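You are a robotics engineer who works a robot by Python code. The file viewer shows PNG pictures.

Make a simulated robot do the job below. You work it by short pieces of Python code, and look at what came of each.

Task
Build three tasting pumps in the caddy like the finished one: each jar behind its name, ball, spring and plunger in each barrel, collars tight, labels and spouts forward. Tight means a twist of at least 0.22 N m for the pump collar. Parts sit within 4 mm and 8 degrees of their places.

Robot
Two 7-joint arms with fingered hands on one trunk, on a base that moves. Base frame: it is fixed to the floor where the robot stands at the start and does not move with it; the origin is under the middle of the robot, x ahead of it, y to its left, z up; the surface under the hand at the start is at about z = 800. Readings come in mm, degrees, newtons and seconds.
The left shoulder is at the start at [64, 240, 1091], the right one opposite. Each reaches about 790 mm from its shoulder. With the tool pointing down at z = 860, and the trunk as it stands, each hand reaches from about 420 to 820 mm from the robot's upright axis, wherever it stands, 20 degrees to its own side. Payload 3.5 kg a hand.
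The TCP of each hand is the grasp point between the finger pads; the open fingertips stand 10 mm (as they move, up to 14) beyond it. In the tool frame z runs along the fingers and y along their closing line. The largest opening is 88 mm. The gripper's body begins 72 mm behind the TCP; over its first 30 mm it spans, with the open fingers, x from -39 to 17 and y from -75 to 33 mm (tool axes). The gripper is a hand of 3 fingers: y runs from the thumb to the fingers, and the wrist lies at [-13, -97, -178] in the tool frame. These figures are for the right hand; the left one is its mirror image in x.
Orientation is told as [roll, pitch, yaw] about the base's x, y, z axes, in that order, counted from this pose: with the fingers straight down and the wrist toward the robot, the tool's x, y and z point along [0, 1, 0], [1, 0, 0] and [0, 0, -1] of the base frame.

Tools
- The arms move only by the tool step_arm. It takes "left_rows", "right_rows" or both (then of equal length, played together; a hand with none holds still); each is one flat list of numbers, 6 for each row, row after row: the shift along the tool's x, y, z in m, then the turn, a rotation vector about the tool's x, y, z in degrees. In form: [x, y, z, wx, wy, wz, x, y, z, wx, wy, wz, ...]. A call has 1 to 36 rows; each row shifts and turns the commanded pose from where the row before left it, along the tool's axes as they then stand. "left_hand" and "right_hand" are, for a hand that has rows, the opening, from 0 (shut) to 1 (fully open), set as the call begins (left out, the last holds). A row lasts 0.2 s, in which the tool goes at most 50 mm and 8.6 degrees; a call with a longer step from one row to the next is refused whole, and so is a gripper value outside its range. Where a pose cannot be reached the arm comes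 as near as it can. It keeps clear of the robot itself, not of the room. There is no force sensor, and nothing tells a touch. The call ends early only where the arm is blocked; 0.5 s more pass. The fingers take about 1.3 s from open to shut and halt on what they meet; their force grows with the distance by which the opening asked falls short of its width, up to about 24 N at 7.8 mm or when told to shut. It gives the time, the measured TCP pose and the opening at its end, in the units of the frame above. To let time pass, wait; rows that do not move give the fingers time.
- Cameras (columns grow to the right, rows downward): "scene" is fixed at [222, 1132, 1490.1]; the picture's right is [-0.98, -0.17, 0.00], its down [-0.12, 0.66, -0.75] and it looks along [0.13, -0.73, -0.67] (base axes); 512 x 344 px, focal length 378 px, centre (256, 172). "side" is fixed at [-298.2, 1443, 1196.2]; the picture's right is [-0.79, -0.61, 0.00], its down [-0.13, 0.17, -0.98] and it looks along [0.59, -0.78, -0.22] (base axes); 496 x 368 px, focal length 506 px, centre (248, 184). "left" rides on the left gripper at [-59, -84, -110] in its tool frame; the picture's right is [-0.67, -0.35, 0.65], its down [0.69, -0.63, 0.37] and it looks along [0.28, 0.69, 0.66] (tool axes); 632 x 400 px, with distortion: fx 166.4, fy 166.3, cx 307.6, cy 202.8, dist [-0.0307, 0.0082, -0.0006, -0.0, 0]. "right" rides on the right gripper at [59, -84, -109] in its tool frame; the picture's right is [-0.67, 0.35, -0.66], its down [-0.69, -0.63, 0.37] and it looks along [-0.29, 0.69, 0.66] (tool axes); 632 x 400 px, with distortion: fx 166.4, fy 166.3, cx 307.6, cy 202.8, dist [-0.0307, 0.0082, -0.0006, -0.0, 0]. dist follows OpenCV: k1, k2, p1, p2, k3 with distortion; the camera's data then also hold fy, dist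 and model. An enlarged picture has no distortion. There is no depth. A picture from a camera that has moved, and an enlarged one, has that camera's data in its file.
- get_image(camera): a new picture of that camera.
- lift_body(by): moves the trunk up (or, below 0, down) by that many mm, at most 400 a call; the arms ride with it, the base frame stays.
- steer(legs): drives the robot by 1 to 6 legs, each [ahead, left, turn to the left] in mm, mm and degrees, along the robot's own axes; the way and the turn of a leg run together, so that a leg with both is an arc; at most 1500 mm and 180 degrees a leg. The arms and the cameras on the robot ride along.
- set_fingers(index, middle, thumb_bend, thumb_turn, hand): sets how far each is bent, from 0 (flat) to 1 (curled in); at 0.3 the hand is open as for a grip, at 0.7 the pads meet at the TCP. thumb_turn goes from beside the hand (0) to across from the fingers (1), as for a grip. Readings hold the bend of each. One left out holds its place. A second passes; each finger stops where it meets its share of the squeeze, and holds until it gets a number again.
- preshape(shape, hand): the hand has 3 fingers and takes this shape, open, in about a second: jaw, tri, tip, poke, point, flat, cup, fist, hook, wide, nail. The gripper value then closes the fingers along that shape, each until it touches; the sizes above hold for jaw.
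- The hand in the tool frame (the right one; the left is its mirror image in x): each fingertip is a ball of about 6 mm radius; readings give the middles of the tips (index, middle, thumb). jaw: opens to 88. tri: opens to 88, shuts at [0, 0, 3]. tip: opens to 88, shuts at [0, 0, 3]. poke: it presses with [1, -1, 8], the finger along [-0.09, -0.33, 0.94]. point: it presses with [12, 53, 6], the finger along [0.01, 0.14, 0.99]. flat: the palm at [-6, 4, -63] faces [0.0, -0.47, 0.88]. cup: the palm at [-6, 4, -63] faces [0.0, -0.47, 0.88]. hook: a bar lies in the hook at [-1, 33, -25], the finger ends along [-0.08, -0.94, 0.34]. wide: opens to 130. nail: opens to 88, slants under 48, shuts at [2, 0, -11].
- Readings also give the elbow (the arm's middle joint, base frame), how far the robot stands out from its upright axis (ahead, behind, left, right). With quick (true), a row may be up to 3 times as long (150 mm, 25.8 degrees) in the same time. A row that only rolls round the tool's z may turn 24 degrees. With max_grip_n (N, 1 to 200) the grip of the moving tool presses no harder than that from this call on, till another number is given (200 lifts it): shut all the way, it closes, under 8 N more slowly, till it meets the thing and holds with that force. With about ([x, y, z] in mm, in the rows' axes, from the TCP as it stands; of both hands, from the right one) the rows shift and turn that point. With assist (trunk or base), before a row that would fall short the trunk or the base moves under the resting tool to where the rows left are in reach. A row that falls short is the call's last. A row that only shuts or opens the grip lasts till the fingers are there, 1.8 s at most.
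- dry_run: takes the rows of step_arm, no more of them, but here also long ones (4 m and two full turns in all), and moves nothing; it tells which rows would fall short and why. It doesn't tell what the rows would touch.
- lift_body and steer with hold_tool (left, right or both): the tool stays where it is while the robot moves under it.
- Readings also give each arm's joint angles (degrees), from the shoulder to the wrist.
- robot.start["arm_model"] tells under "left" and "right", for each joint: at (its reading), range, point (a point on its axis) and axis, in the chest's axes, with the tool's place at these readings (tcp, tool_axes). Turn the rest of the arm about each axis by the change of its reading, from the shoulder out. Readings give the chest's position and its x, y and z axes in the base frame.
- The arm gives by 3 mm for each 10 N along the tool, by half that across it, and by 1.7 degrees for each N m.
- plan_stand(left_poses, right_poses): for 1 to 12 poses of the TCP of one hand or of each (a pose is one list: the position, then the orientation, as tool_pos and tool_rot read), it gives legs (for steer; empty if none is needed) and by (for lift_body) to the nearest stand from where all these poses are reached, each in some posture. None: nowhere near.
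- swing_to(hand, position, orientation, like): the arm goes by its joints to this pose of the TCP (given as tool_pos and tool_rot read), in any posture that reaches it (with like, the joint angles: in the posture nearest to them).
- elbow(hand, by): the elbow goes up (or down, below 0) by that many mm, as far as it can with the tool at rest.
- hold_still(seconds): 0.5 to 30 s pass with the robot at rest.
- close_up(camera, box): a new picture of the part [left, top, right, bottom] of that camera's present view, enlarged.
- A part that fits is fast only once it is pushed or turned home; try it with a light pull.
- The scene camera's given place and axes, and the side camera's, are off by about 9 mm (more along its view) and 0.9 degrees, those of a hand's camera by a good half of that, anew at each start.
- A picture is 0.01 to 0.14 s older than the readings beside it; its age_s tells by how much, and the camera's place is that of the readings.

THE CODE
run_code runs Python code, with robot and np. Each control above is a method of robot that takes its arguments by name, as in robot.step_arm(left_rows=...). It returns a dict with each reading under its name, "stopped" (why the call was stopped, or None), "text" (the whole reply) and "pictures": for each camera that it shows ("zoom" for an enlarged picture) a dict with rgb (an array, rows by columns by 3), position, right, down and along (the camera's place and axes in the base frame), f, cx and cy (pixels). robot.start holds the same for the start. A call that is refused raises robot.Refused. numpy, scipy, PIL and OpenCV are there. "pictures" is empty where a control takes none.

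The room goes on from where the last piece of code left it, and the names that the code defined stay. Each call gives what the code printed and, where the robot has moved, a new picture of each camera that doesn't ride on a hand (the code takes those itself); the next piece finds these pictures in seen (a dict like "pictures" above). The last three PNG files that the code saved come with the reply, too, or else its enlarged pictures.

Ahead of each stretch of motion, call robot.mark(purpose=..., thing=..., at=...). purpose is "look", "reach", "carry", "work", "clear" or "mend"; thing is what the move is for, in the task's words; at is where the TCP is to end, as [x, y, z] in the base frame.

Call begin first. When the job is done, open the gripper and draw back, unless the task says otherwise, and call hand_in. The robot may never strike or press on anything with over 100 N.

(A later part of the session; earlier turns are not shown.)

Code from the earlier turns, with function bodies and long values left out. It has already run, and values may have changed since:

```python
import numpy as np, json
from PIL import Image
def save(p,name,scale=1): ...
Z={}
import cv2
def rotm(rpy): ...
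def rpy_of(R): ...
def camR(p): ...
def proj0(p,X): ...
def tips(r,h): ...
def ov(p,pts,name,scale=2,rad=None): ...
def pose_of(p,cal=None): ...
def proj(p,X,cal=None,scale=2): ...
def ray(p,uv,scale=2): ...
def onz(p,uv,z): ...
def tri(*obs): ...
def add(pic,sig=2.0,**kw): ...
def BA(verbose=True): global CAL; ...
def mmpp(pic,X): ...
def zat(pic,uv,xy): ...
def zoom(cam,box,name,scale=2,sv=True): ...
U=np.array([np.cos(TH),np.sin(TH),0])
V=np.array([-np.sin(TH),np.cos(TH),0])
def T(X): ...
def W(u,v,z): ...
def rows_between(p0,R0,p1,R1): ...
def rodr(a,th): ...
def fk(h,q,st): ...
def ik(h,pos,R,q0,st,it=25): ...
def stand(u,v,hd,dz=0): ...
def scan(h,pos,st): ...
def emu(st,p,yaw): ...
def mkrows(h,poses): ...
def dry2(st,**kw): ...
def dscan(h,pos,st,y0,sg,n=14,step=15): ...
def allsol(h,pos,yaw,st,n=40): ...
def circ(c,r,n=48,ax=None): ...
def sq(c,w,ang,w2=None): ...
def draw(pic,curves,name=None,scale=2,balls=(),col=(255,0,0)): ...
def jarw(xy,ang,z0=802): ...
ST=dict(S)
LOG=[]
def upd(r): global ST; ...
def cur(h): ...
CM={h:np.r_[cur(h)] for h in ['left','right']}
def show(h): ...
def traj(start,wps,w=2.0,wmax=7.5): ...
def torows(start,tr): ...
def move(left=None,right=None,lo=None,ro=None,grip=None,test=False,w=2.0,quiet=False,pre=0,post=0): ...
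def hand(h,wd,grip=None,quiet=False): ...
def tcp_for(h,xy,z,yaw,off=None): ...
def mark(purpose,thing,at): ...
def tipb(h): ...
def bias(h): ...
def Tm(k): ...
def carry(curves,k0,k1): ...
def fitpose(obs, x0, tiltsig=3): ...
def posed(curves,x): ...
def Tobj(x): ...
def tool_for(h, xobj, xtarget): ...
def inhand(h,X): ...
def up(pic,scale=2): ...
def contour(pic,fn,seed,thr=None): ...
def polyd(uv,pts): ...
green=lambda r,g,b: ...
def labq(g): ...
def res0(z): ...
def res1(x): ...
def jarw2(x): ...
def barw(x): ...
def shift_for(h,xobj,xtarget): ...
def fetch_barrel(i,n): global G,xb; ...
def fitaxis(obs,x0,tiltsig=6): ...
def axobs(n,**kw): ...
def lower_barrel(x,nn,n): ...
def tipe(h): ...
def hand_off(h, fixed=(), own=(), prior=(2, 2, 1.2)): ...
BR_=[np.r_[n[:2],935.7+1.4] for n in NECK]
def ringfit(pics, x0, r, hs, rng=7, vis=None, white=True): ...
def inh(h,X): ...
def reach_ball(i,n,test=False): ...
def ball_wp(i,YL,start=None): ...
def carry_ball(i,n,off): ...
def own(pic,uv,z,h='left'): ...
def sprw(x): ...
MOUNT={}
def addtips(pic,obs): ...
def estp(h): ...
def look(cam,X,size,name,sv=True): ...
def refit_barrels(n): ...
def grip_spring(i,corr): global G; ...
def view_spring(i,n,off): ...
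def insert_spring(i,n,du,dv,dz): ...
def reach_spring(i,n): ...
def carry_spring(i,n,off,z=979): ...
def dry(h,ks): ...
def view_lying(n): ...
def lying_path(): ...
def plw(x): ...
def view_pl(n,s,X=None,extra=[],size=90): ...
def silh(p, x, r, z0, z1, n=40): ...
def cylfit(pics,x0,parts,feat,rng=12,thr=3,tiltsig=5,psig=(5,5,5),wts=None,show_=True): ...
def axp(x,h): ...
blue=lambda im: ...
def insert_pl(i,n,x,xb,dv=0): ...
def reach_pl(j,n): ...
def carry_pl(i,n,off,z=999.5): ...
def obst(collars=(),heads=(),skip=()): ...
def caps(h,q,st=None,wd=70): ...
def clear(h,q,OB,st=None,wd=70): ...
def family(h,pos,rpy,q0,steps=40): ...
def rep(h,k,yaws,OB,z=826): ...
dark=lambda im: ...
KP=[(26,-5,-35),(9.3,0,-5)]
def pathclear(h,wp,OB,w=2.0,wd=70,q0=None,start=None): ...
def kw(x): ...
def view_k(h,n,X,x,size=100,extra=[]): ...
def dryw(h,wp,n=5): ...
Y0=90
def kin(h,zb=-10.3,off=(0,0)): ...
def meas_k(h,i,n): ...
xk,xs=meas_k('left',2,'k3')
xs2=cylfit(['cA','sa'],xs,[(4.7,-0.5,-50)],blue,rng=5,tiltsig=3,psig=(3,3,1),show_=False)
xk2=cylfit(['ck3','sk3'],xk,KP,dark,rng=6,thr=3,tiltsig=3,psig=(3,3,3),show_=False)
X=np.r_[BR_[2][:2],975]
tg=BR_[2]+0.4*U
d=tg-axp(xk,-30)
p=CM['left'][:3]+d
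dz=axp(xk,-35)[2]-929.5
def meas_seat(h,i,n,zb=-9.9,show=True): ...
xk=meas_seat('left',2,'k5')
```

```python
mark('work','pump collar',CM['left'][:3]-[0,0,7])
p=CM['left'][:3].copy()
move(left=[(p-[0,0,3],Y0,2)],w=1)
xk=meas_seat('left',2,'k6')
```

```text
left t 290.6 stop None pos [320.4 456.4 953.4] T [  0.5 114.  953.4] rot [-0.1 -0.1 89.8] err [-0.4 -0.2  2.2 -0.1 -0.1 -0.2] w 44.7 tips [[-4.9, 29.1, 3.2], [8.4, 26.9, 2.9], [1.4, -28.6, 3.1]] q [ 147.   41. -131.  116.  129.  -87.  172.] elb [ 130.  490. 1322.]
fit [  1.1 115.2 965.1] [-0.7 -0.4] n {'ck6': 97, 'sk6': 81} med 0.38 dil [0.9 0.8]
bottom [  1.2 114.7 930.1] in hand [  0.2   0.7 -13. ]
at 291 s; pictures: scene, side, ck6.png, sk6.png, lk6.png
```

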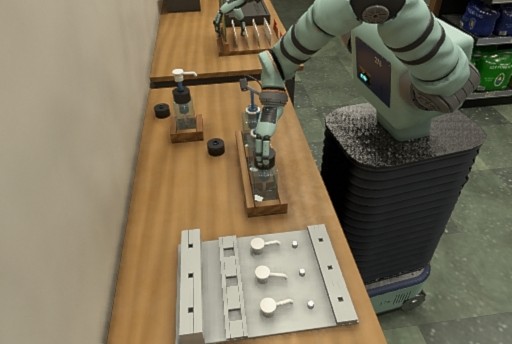

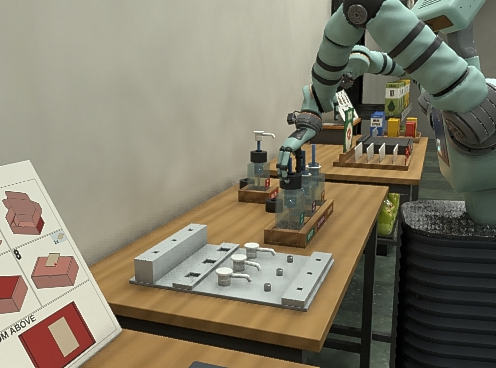

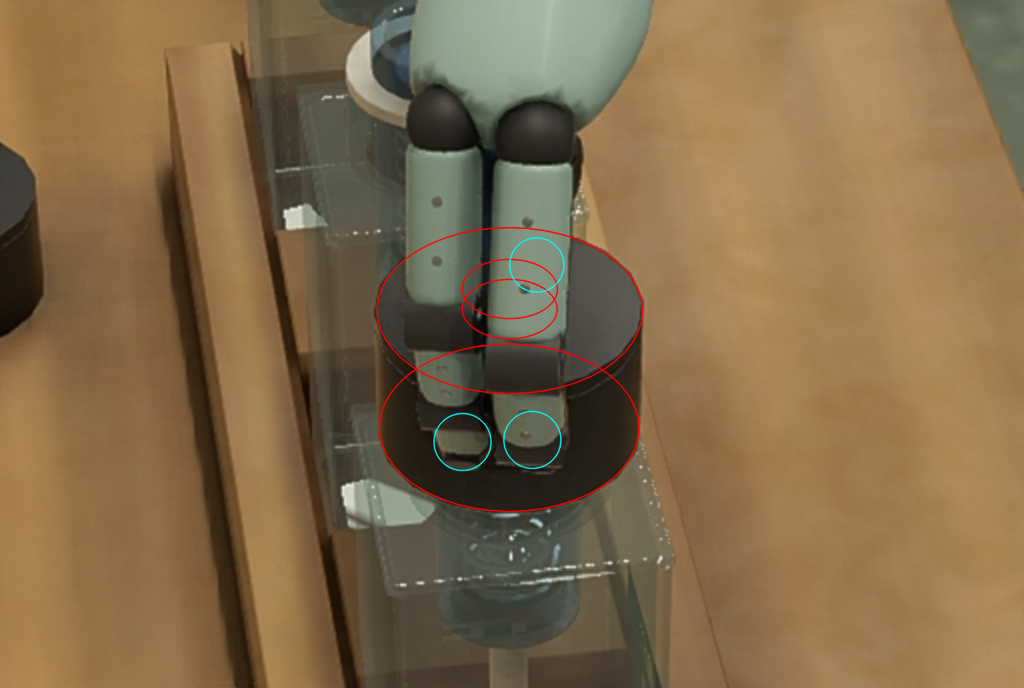

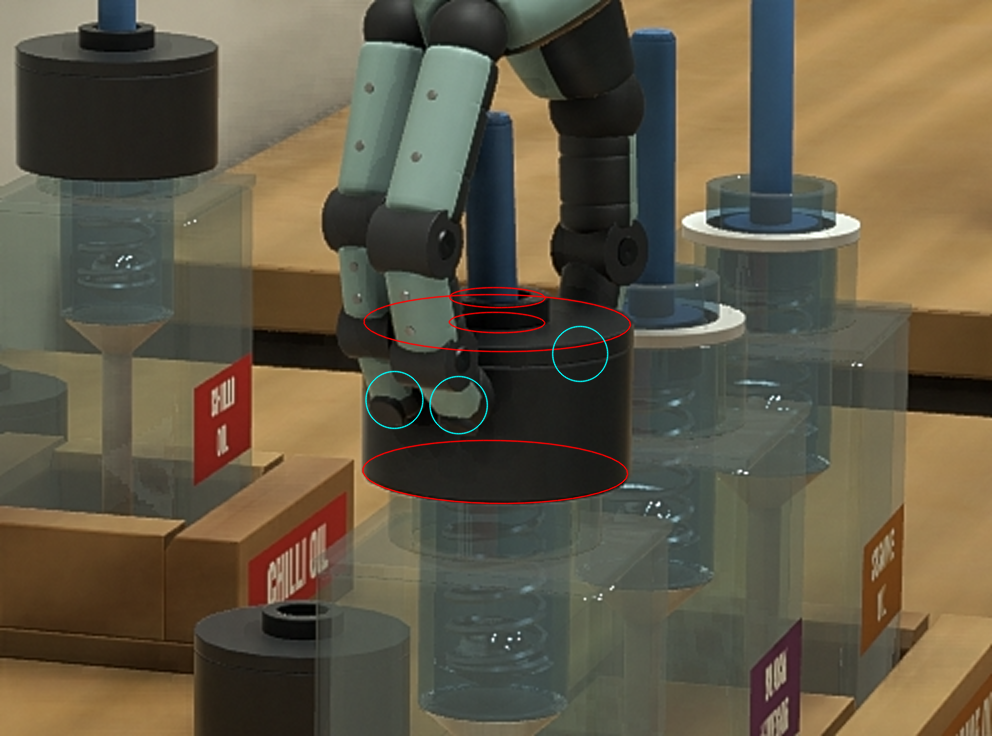

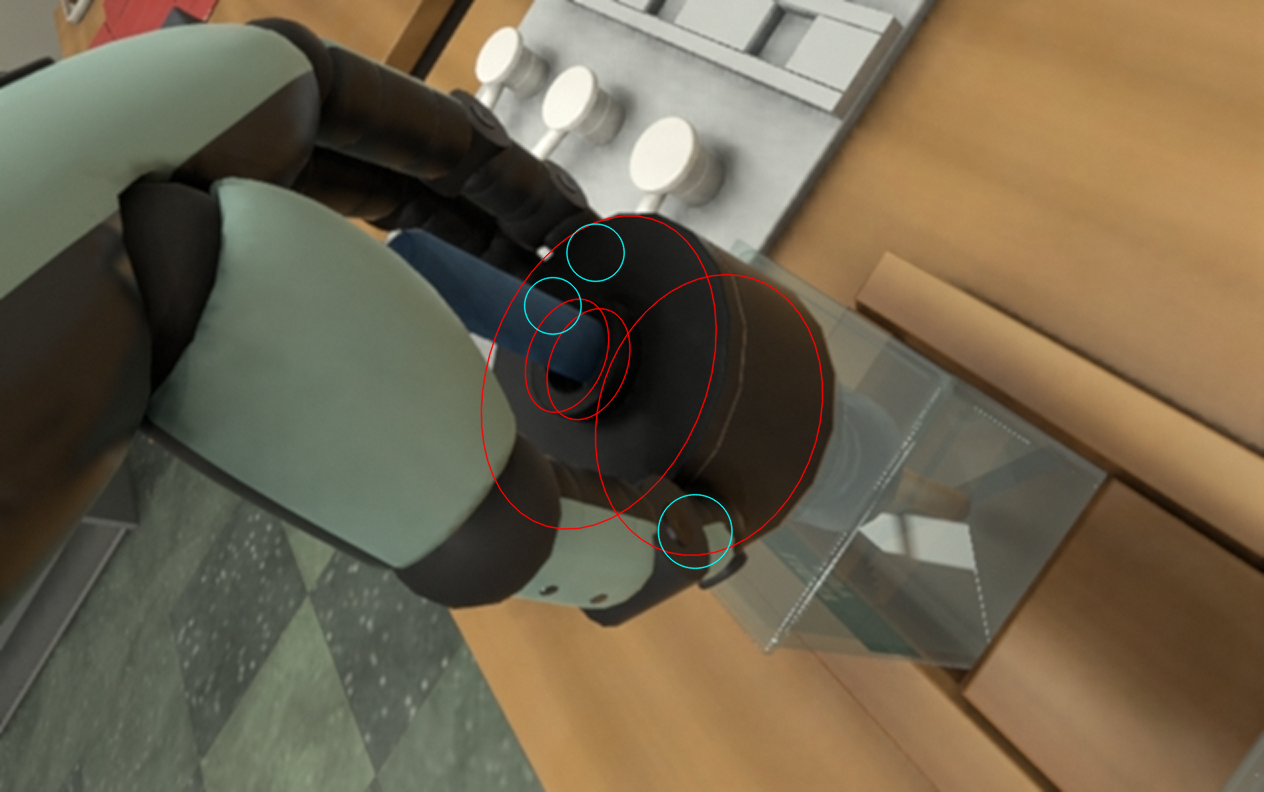

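```python
p=CM['left'][:3].copy()
move(left=[(p,0,40,14)],w=1.5)
xk=meas_seat('left',2,'k7',-10.5)
```

```text
left t 292.5 stop None pos [320.1 455.8 952.9] T [ -0.  113.5 952.9] rot [ 0.1 -0.1  0. ] err [-0.7 -0.8  1.7  0.1 -0.1  0. ] w 44.7 tips [[-4.9, 29.1, 3.2], [10.3, 28.2, 2.7], [1.4, -28.6, 3.1]] q [ 131.   78. -118.  132.   80.  -50.   82.] elb [  18.  629. 1252.]
fit [  1.  113.4 964. ] [-0.3 -0. ] n {'ck7': 76, 'sk7': 71} med 0.53 dil [1.1 0.5]
bottom [  1.  113.3 929. ] in hand [ -0.2  -0.4 -12.1]
at 292 s; pictures: scene, side, ck7.png, sk7.png, lk7.png
```

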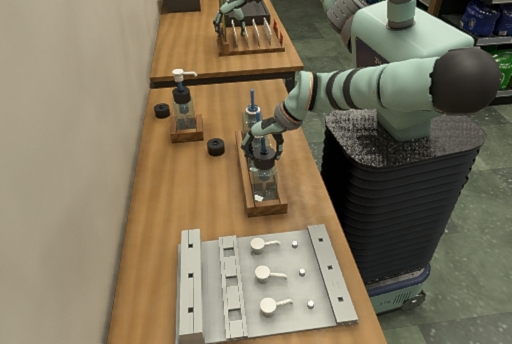

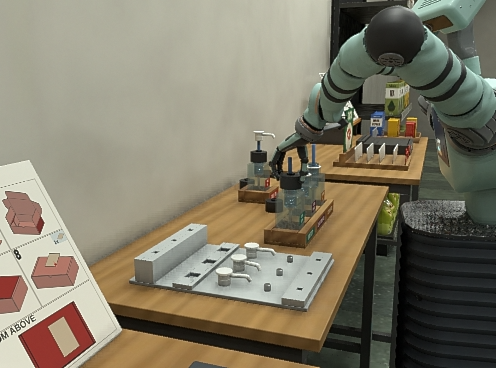

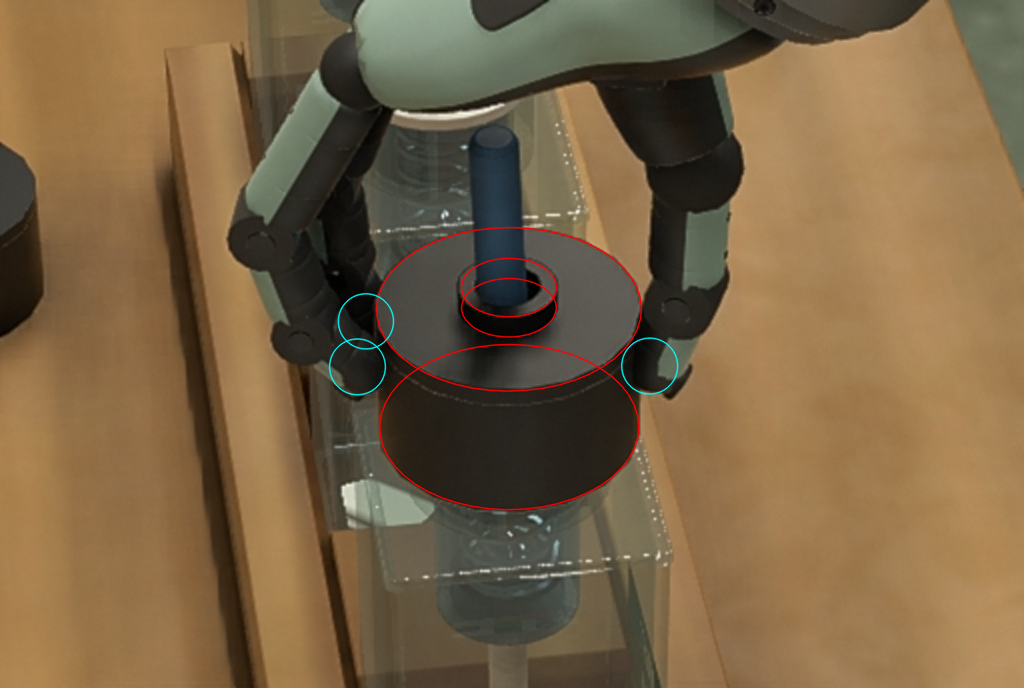

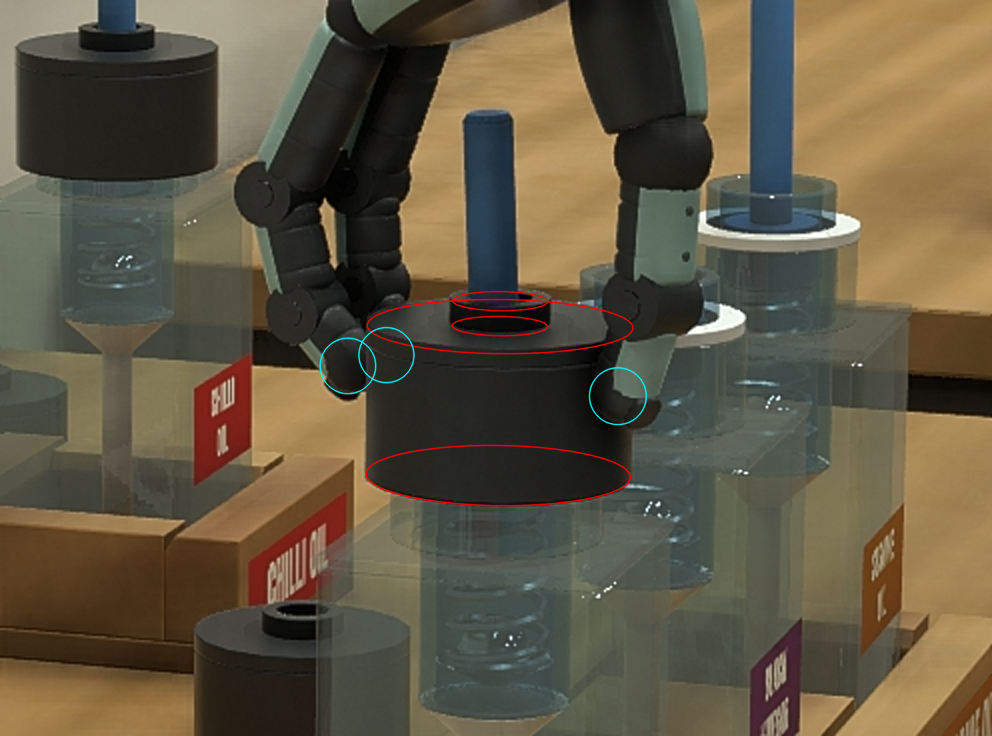

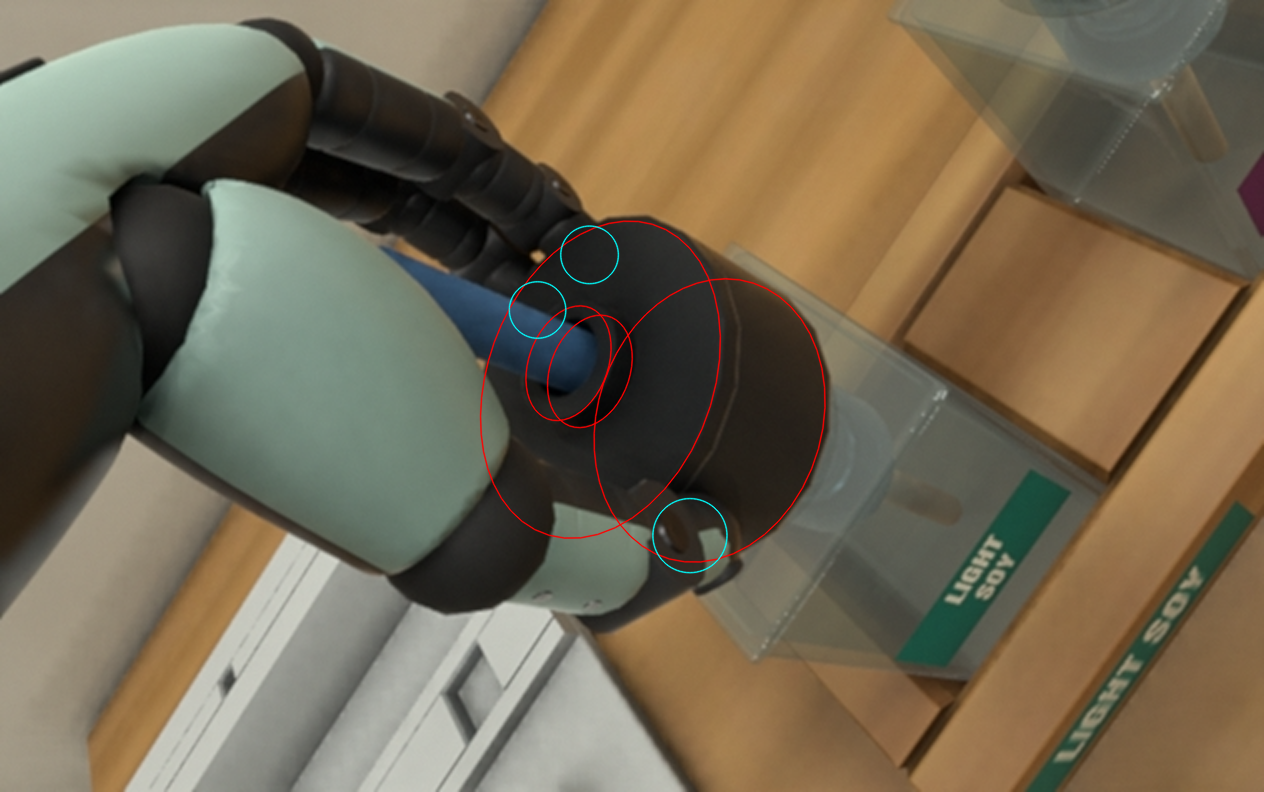

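```python
p=CM['left'][:3].copy()
for ye in (-110,-125,-140,-155,-170):
    print(ye,dryw('left',[(p,y) for y in np.linspace(0,ye,8)[1:]]))
for ys in (90,100,110,120):
    print(ys,dryw('left',[(p,y) for y in np.linspace(0,-125,5)[1:]]+[(p,y) for y in np.linspace(-125,ys,10)[1:]]))
q,out=pathclear('left',[(p,-140,40,14)],obst(skip=(2,)),wd=50)
```

```text
-110 every row is in reach
-125 left hand would fall short: row 7 (row 7: joint 5 at its end (1 is at the shoulder); short by 1.0 mm and 12.0 degrees; another posture of the arm reaches the last pose; w
-140 left hand would fall short: row 6, 7 (row 6: joint 5 at its end (1 is at the shoulder); short by 0.0 mm and 7.0 degrees; another posture of the arm reaches the last pose;
-155 left hand would fall short: row 6, 7 (row 6: joint 5 at its end (1 is at the shoulder); short by 1.0 mm and 20.0 degrees; another posture of the arm reaches the last pose
-170 left hand would fall short: row 5, 6, 7 (row 5: joint 5 at its end (1 is at the shoulder); short by 1.0 mm and 8.0 degrees; another posture of the arm reaches the last po
90 left hand would fall short: row 4, 5 (row 4: joint 5 at its end (1 is at the shoulder); short by 2.0 mm and 12.0 degrees; another posture of the arm reaches the last pose
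100 left hand would fall short: row 4, 5 (row 4: joint 5 at its end (1 is at the shoulder); short by 2.0 mm and 12.0 degrees; another posture of the arm reaches the last pose
110 left hand would fall short: row 4, 5 (row 4: joint 5 at its end (1 is at the shoulder); short by 2.0 mm and 12.0 degrees; another posture of the arm reaches the last pose
120 left hand would fall short: row 4, 5 (row 4: joint 5 at its end (1 is at the shoulder); short by 2.0 mm and 12.0 degrees; another posture of the arm reaches the last pose
12 rows; least ((5, 'fing', 'jar2'), 1147, np.float64(0.42)) row 11 ; end ((5, 'fing', 'jar2'), 1147, np.float64(0.42))
at 292 s; pictures: scene, side
```

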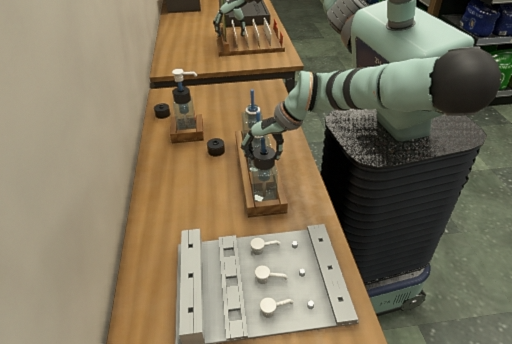

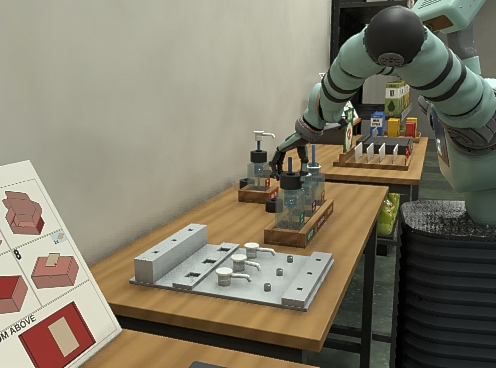

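```python
move(left=[(p,-105,40,14)],w=1.5)
xk=meas_seat('left',2,'k8',-11)
```

```text
left t 294.8 stop None pos [321.1 456.9 951.6] T [  1.3 114.2 951.6] rot [   0.1   -0.2 -104.7] err [ 0.3  0.3  0.4  0.1 -0.2  0.3] w 44.6 tips [[-4.5, 27.9, 3.7], [8.8, 28.6, 3.0], [1.0, -30.4, 2.7]] q [ 94.  65. -74.  94. 164. -99. -52.] elb [  85.  643. 1135.]
fit [  0.4 114.8 962.8] [-0.2 -0.1] n {'ck8': 87, 'sk8': 72} med 0.34 dil [0.9 0.7]
bottom [  0.4 114.7 927.8] in hand [ -1.6   0.2 -11.7]
at 295 s; pictures: scene, side, ck8.png, sk8.png, lk8.png
```

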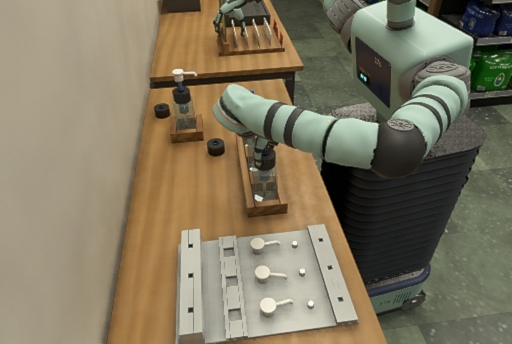

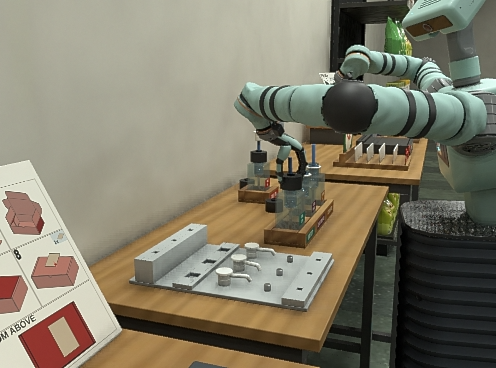

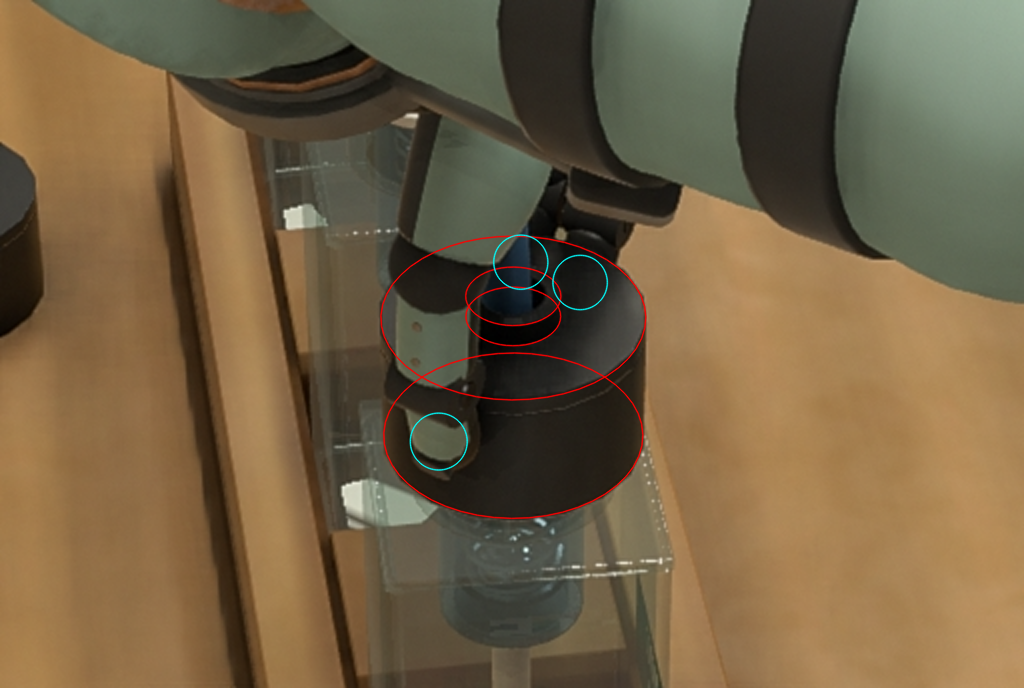

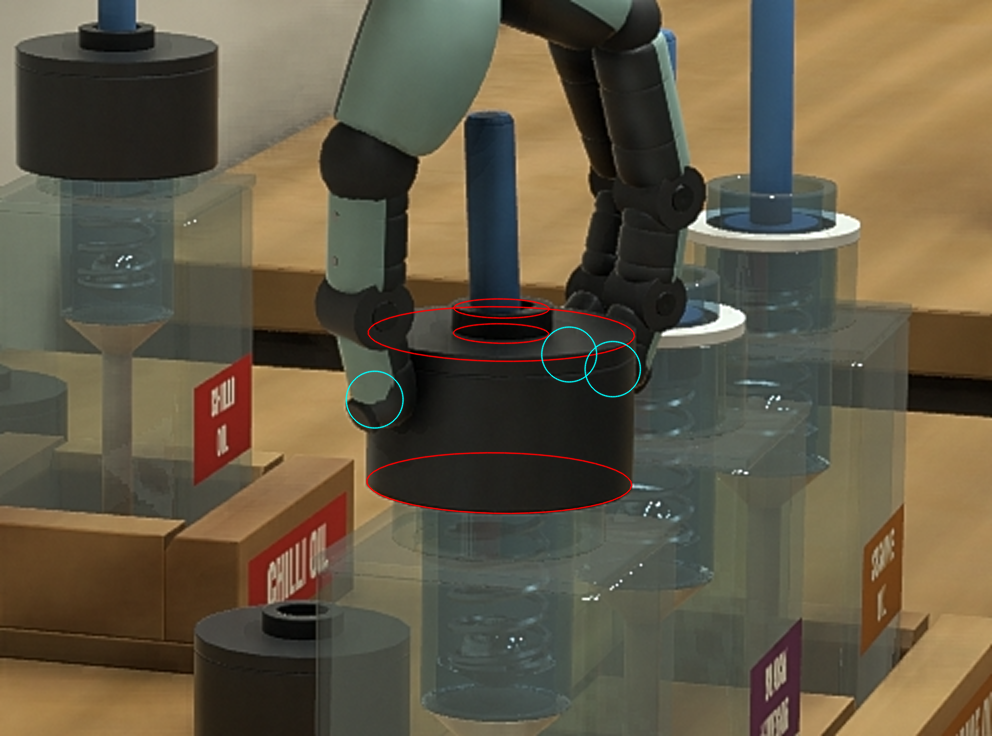

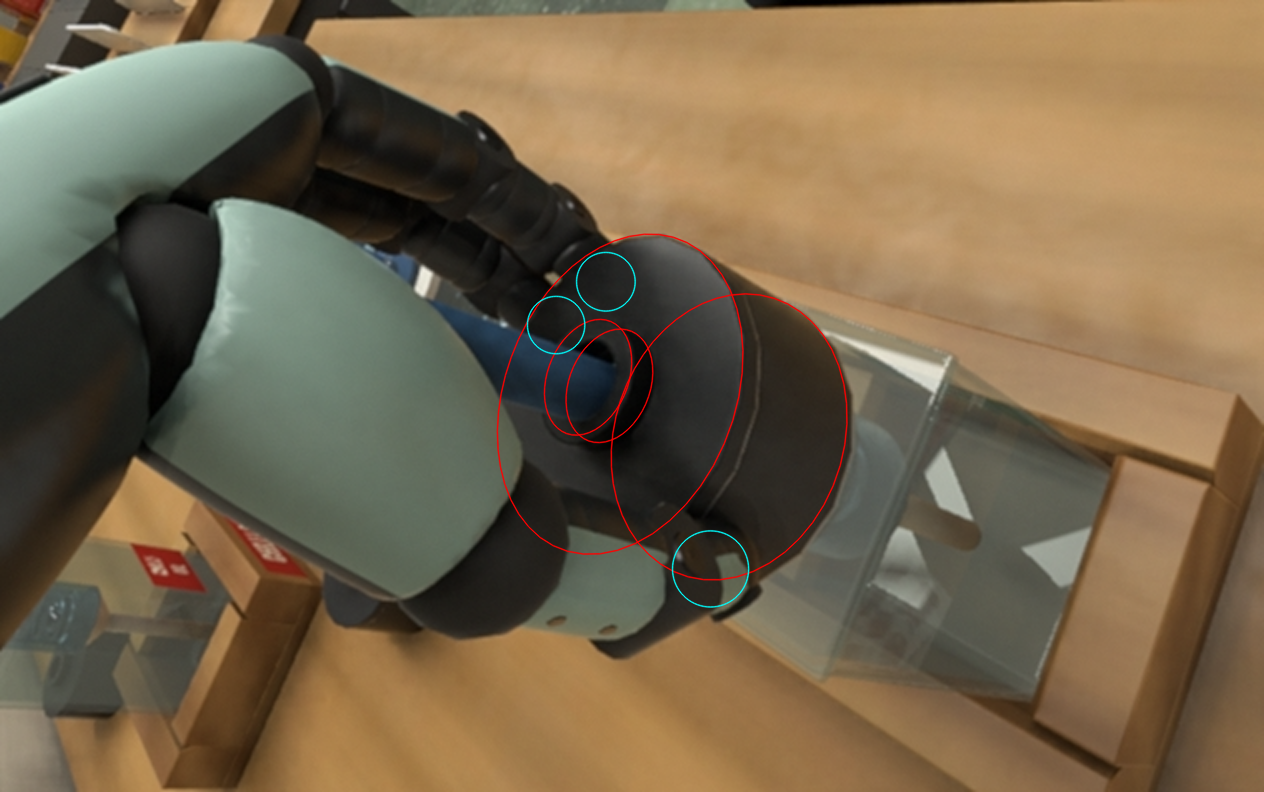

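```python
def stroke(h,y1,dz,rate=14):
    p=CM[h][:3].copy()
    try: move(**{h:[(p-[0,0,dz],y1,40,rate)]},w=1.5)
    except robot.Refused as e:
        print('refused:',str(e)[:150])
        y0=CM[h][5]; tr=np.r_[[np.r_[p-[0,0,dz],0,0,y0-5]],traj(np.r_[p-[0,0,dz],0,0,y0-5],[(p-[0,0,dz],y1,40,rate)],1.5)]
        rows=torows(CM[h],tr); d=robot.dry_run(**{h+'_rows':rows}); assert 'every row' in d['text'],d['text']
        r=upd(robot.step_arm(**{h+'_rows':rows})); CM[h]=tr[-1].copy(); LOG.append(dict(ST)); show(h)
        if r['stopped']: print(r['text']); raise RuntimeError('stopped')
def rewind(h,y1,wd=68,rate=20):
    p=CM[h][:3].copy(); o={'lo' if h=='left' else 'ro':wd}
    move(**{h:[(p,y1,40,rate)]},w=1.5,pre=2,**o)
p=CM['left'][:3].copy()
for ys in (90,100,110): print(ys,dryw('left',[(p,y) for y in np.linspace(-105,ys,10)[1:]]))
rewind('left',95)
hand('left',43.5,grip=14)
stroke('left',-105,2.6)
xk=meas_seat('left',2,'k9',-11)
```

```text
90 every row is in reach
100 every row is in reach
110 every row is in reach
left t 299.5 stop None pos [321.2 456.1 951.9] T [  1.1 113.4 951.9] rot [ 0.   0.2 95. ] err [ 0.4 -0.5  0.7  0.   0.2  0. ] w 69.4 tips [[-4.9, 40.2, 3.9], [9.4, 40.2, 2.7], [1.4, -40.2, 3.0]] q [ 149.   38. -134.  114.  133.  -84.  173.] elb [ 138.  467. 1331.]
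left t 300.8 stop None pos [321.1 456.2 951.8] T [  1.1 113.6 951.8] rot [ 0.   0.1 95. ] err [ 0.3 -0.4  0.6  0.   0.1  0. ] w 44.5 tips [[-5.4, 27.9, 3.0], [9.3, 28.4, 2.5], [-0.2, -27.8, 2.0]] q [ 149.   38. -134.  114.  133.  -84.  173.] elb [ 138.  467. 1328.]
left t 304.6 stop None pos [319.3 456.3 948.1] T [ -0.6 114.2 948.1] rot [   0.4    0.  -105. ] err [-1.5 -0.3 -0.5  0.4  0.   0. ] w 45.0 tips [[-5.2, 29.3, 4.1], [10.0, 28.0, 3.5], [-1.7, -28.7, 2.1]] q [ 95.  65. -76.  95. 164. -97. -54.] elb [  83.  643. 1143.]
fit [  0.6 113.1 960.9] [0.4 0.3] n {'ck9': 88, 'sk9': 69} med 0.39 dil [0.6 0.3]
bottom [  0.5 113.4 925.9] in hand [  0.9   0.4 -12.7]
at 305 s; pictures: scene, side, ck9.png, sk9.png, lk9.png
```

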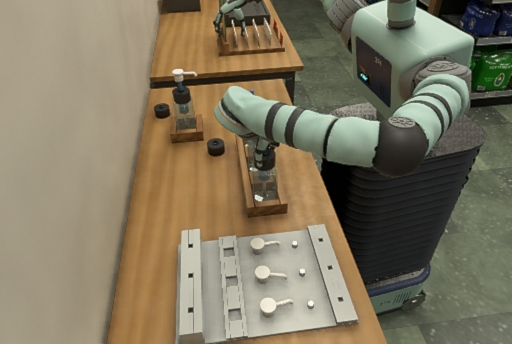

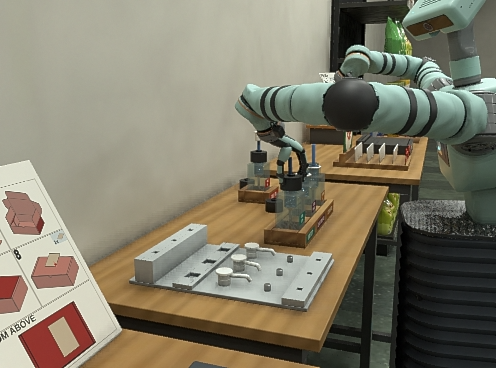

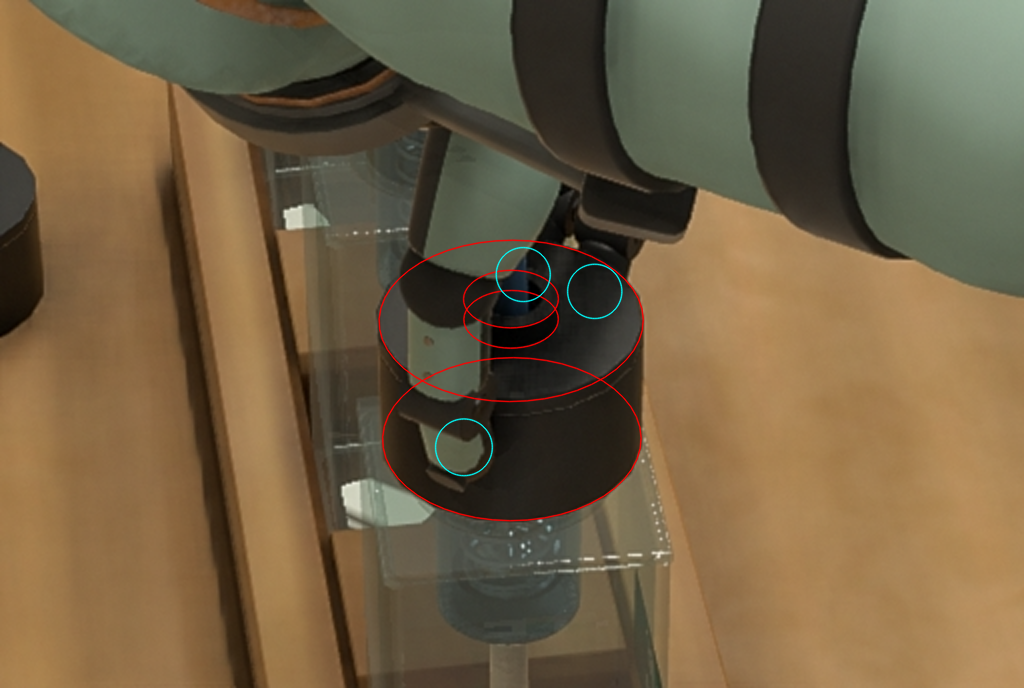

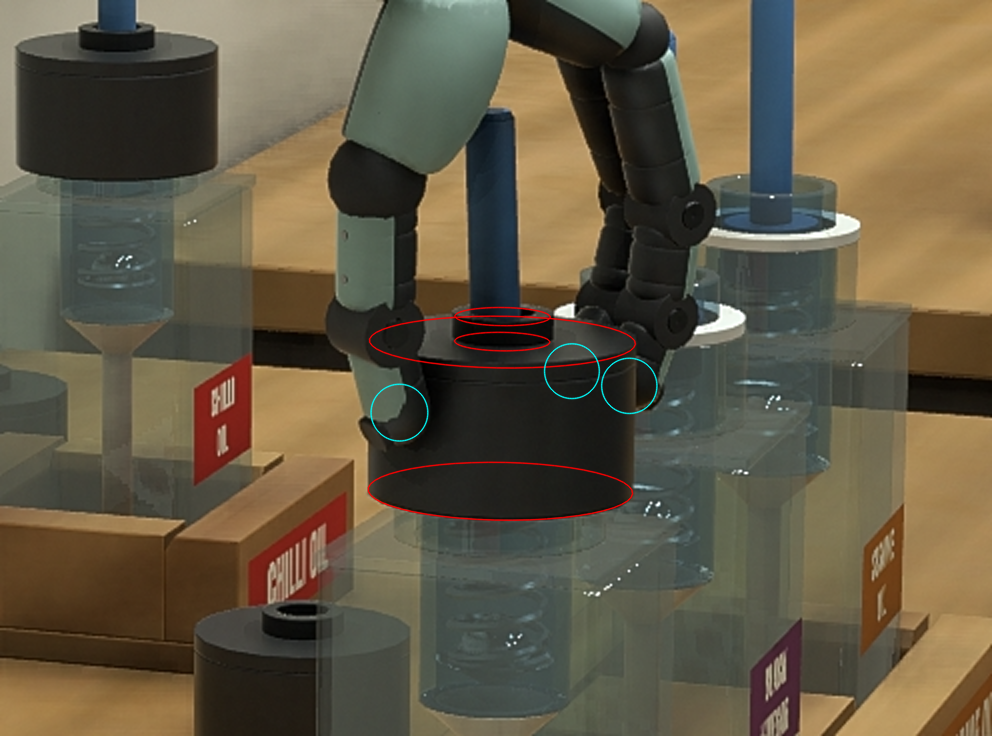

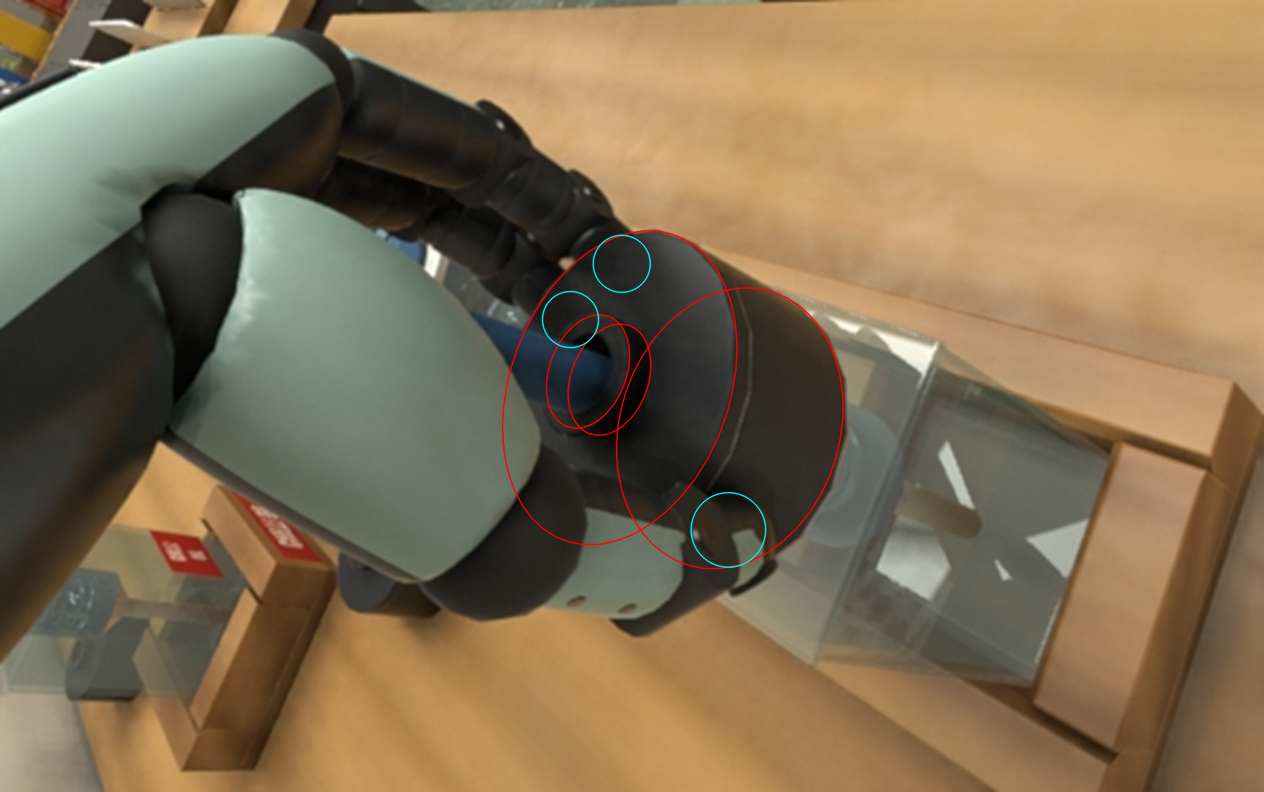

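```python
CM['left'][:2]+=0  # keep the axis
rewind('left',100)
hand('left',43.5,grip=14)
xk=meas_seat('left',2,'k10',-11,show=False)
stroke('left',-30,1.8)
xk=meas_seat('left',2,'k11',-11)
```

```text
left t 309.4 stop None pos [321.9 456.  946.7] T [  1.8 113.1 946.7] rot [-0.2  0.1 99.6] err [ 1.1 -0.6 -1.9 -0.2  0.1 -0.4] w 70.0 tips [[-6.8, 38.6, 4.3], [10.3, 40.0, 3.0], [-0.2, -40.2, 2.9]] q [ 151.   34. -138.  112.  138.  -81.  173.] elb [ 138.  447. 1332.]
left t 310.9 stop None pos [321.9 455.7 946.5] T [  1.7 112.9 946.5] rot [-0.2  0.1 99.6] err [ 1.1 -0.9 -2.1 -0.2  0.1 -0.4] w 43.4 tips [[-5.5, 27.8, 3.5], [10.6, 28.5, 3.1], [0.9, -28.8, 2.3]] q [ 151.   34. -138.  112.  138.  -81.  173.] elb [ 138.  447. 1332.]
fit [  0.8 113.  960.9] [0.  0.4] n {'ck10': 93, 'sk10': 86} med 0.55 dil [1.2 0.4]
bottom [  0.6 113.1 925.9] in hand [  0.3  -0.5 -13.5]
left t 313.7 stop None pos [319.1 457.4 945.1] T [ -0.5 115.3 945.1] rot [  0.4  -0.2 -30. ] err [-1.7  0.8 -1.7  0.4 -0.2  0. ] w 44.2 tips [[-5.5, 27.8, 3.5], [9.6, 27.2, 3.0], [0.5, -30.1, 2.1]] q [ 130.   80. -121.  124.  108.  -31.   16.] elb [   6.  637. 1243.]
fit [  0.4 111.5 956.6] [3.8 4.6] n {'ck11': 42, 'sk11': 52} med 1.03 dil [-0.   0.2]
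bottom [ -1.6 114.6 921.8] in hand [ -2.2   2.3 -11. ]
at 314 s; pictures: scene, side, ck11.png, sk11.png, lk11.png
```

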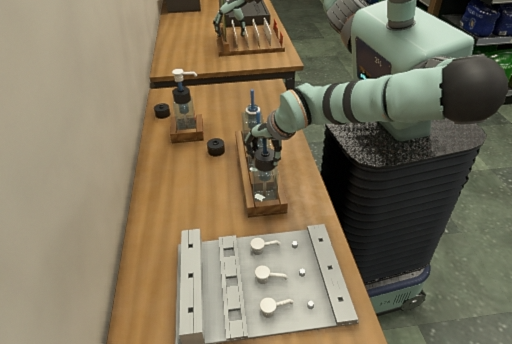

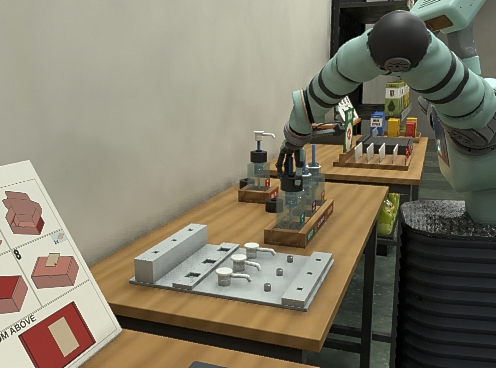

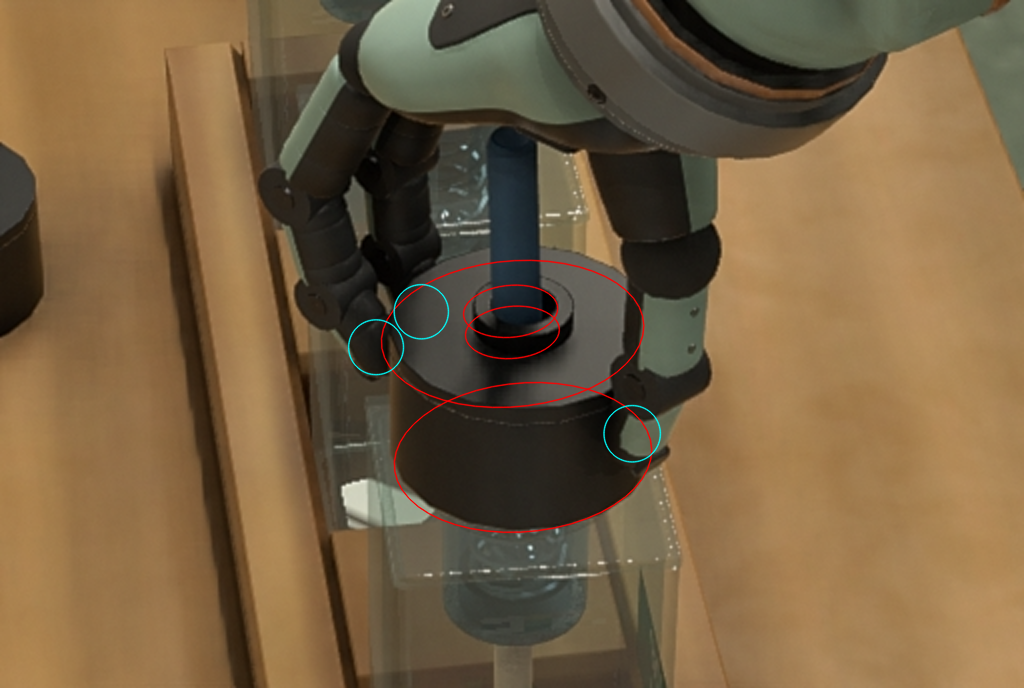

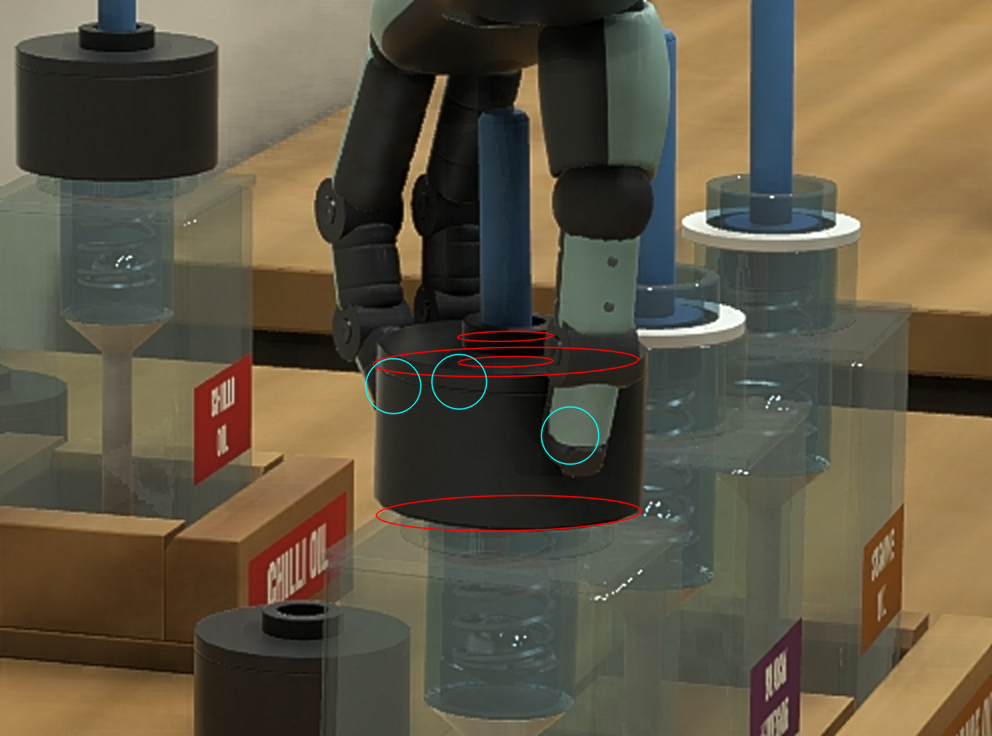

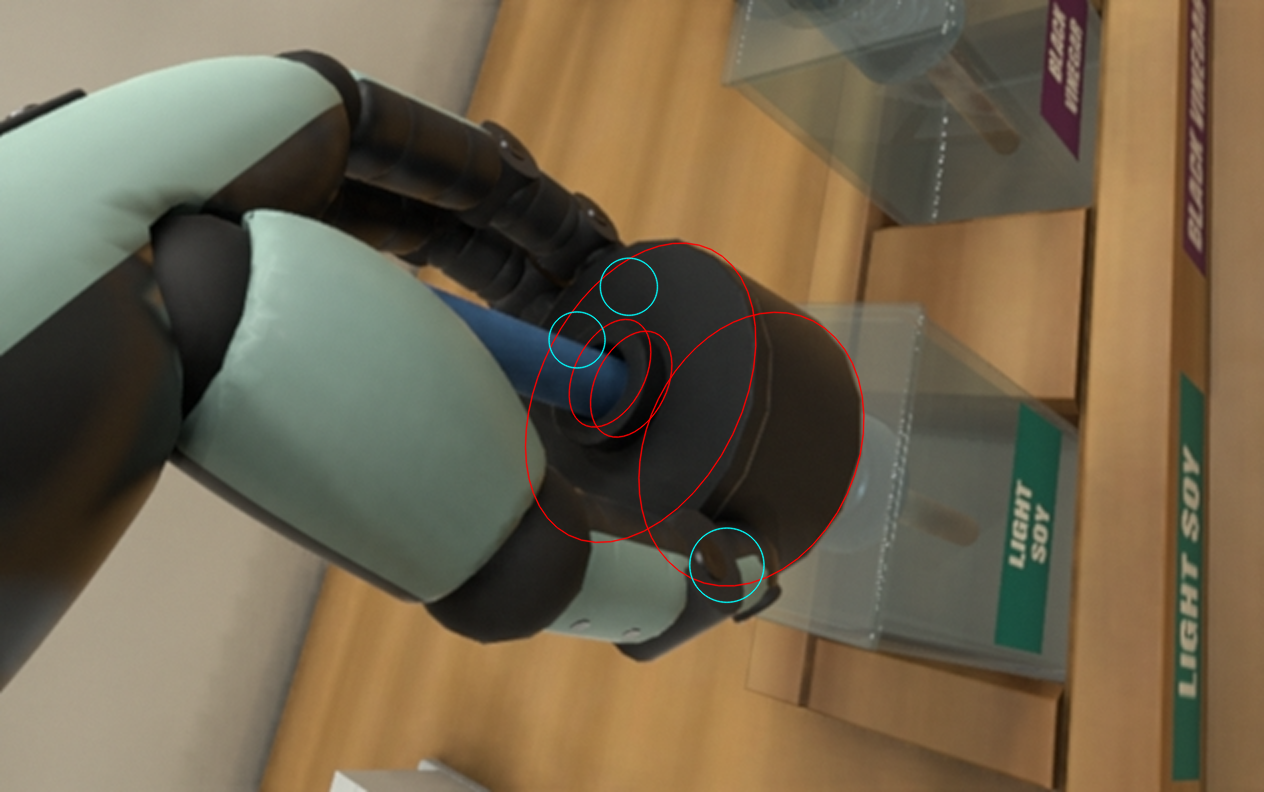

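```python
xk=cylfit(['ck11','sk11'],np.r_[W(-1.5,114,959.5),0,0,0],KP,dark,rng=8,thr=3,tiltsig=2,psig=(3,3,3)); print(T(axp(xk,-35)))
def handcrop(pic,h,S_=4):
    # resample a hand camera picture onto a fixed virtual view in the tool frame
    p=Z[pic]; R=p['_R']@MOUNT[h][1].T; o=p['position']-R@MOUNT[h][0]
    c=np.array(MOUNT[h][0]); d=np.array([0,0,5.])-c; d/=np.linalg.norm(d); e1=np.cross([0,0,1.],d); e1/=np.linalg.norm(e1); e2=np.cross(d,e1)
    a=np.linspace(-45,45,720); X=np.array([0,0,5.])+a[None,:,None]*e1+a[:,None,None]*e2
    uv=proj(p,X.reshape(-1,3)@R.T+o,scale=1).reshape(720,720,2).astype(np.float32)-0.5
    im=cv2.remap(np.ascontiguousarray(p['rgb']),uv[...,0],uv[...,1],cv2.INTER_CUBIC)
    return np.clip(255*(im/255.)**0.55,0,255).astype(np.uint8)
Image.fromarray(np.hstack([handcrop('lk10','left'),handcrop('lk11','left')])).save('cmp.png')
```

```text
fit [ -2.  114.8 959.9] [-0.3 -1.5] n {'ck11': 67, 'sk11': 88} med 0.58 dil [0.9 0.6]
[ -1.2 114.4 924.9]
at 314 s; pictures: ck11.png, sk11.png, cmp.png
```

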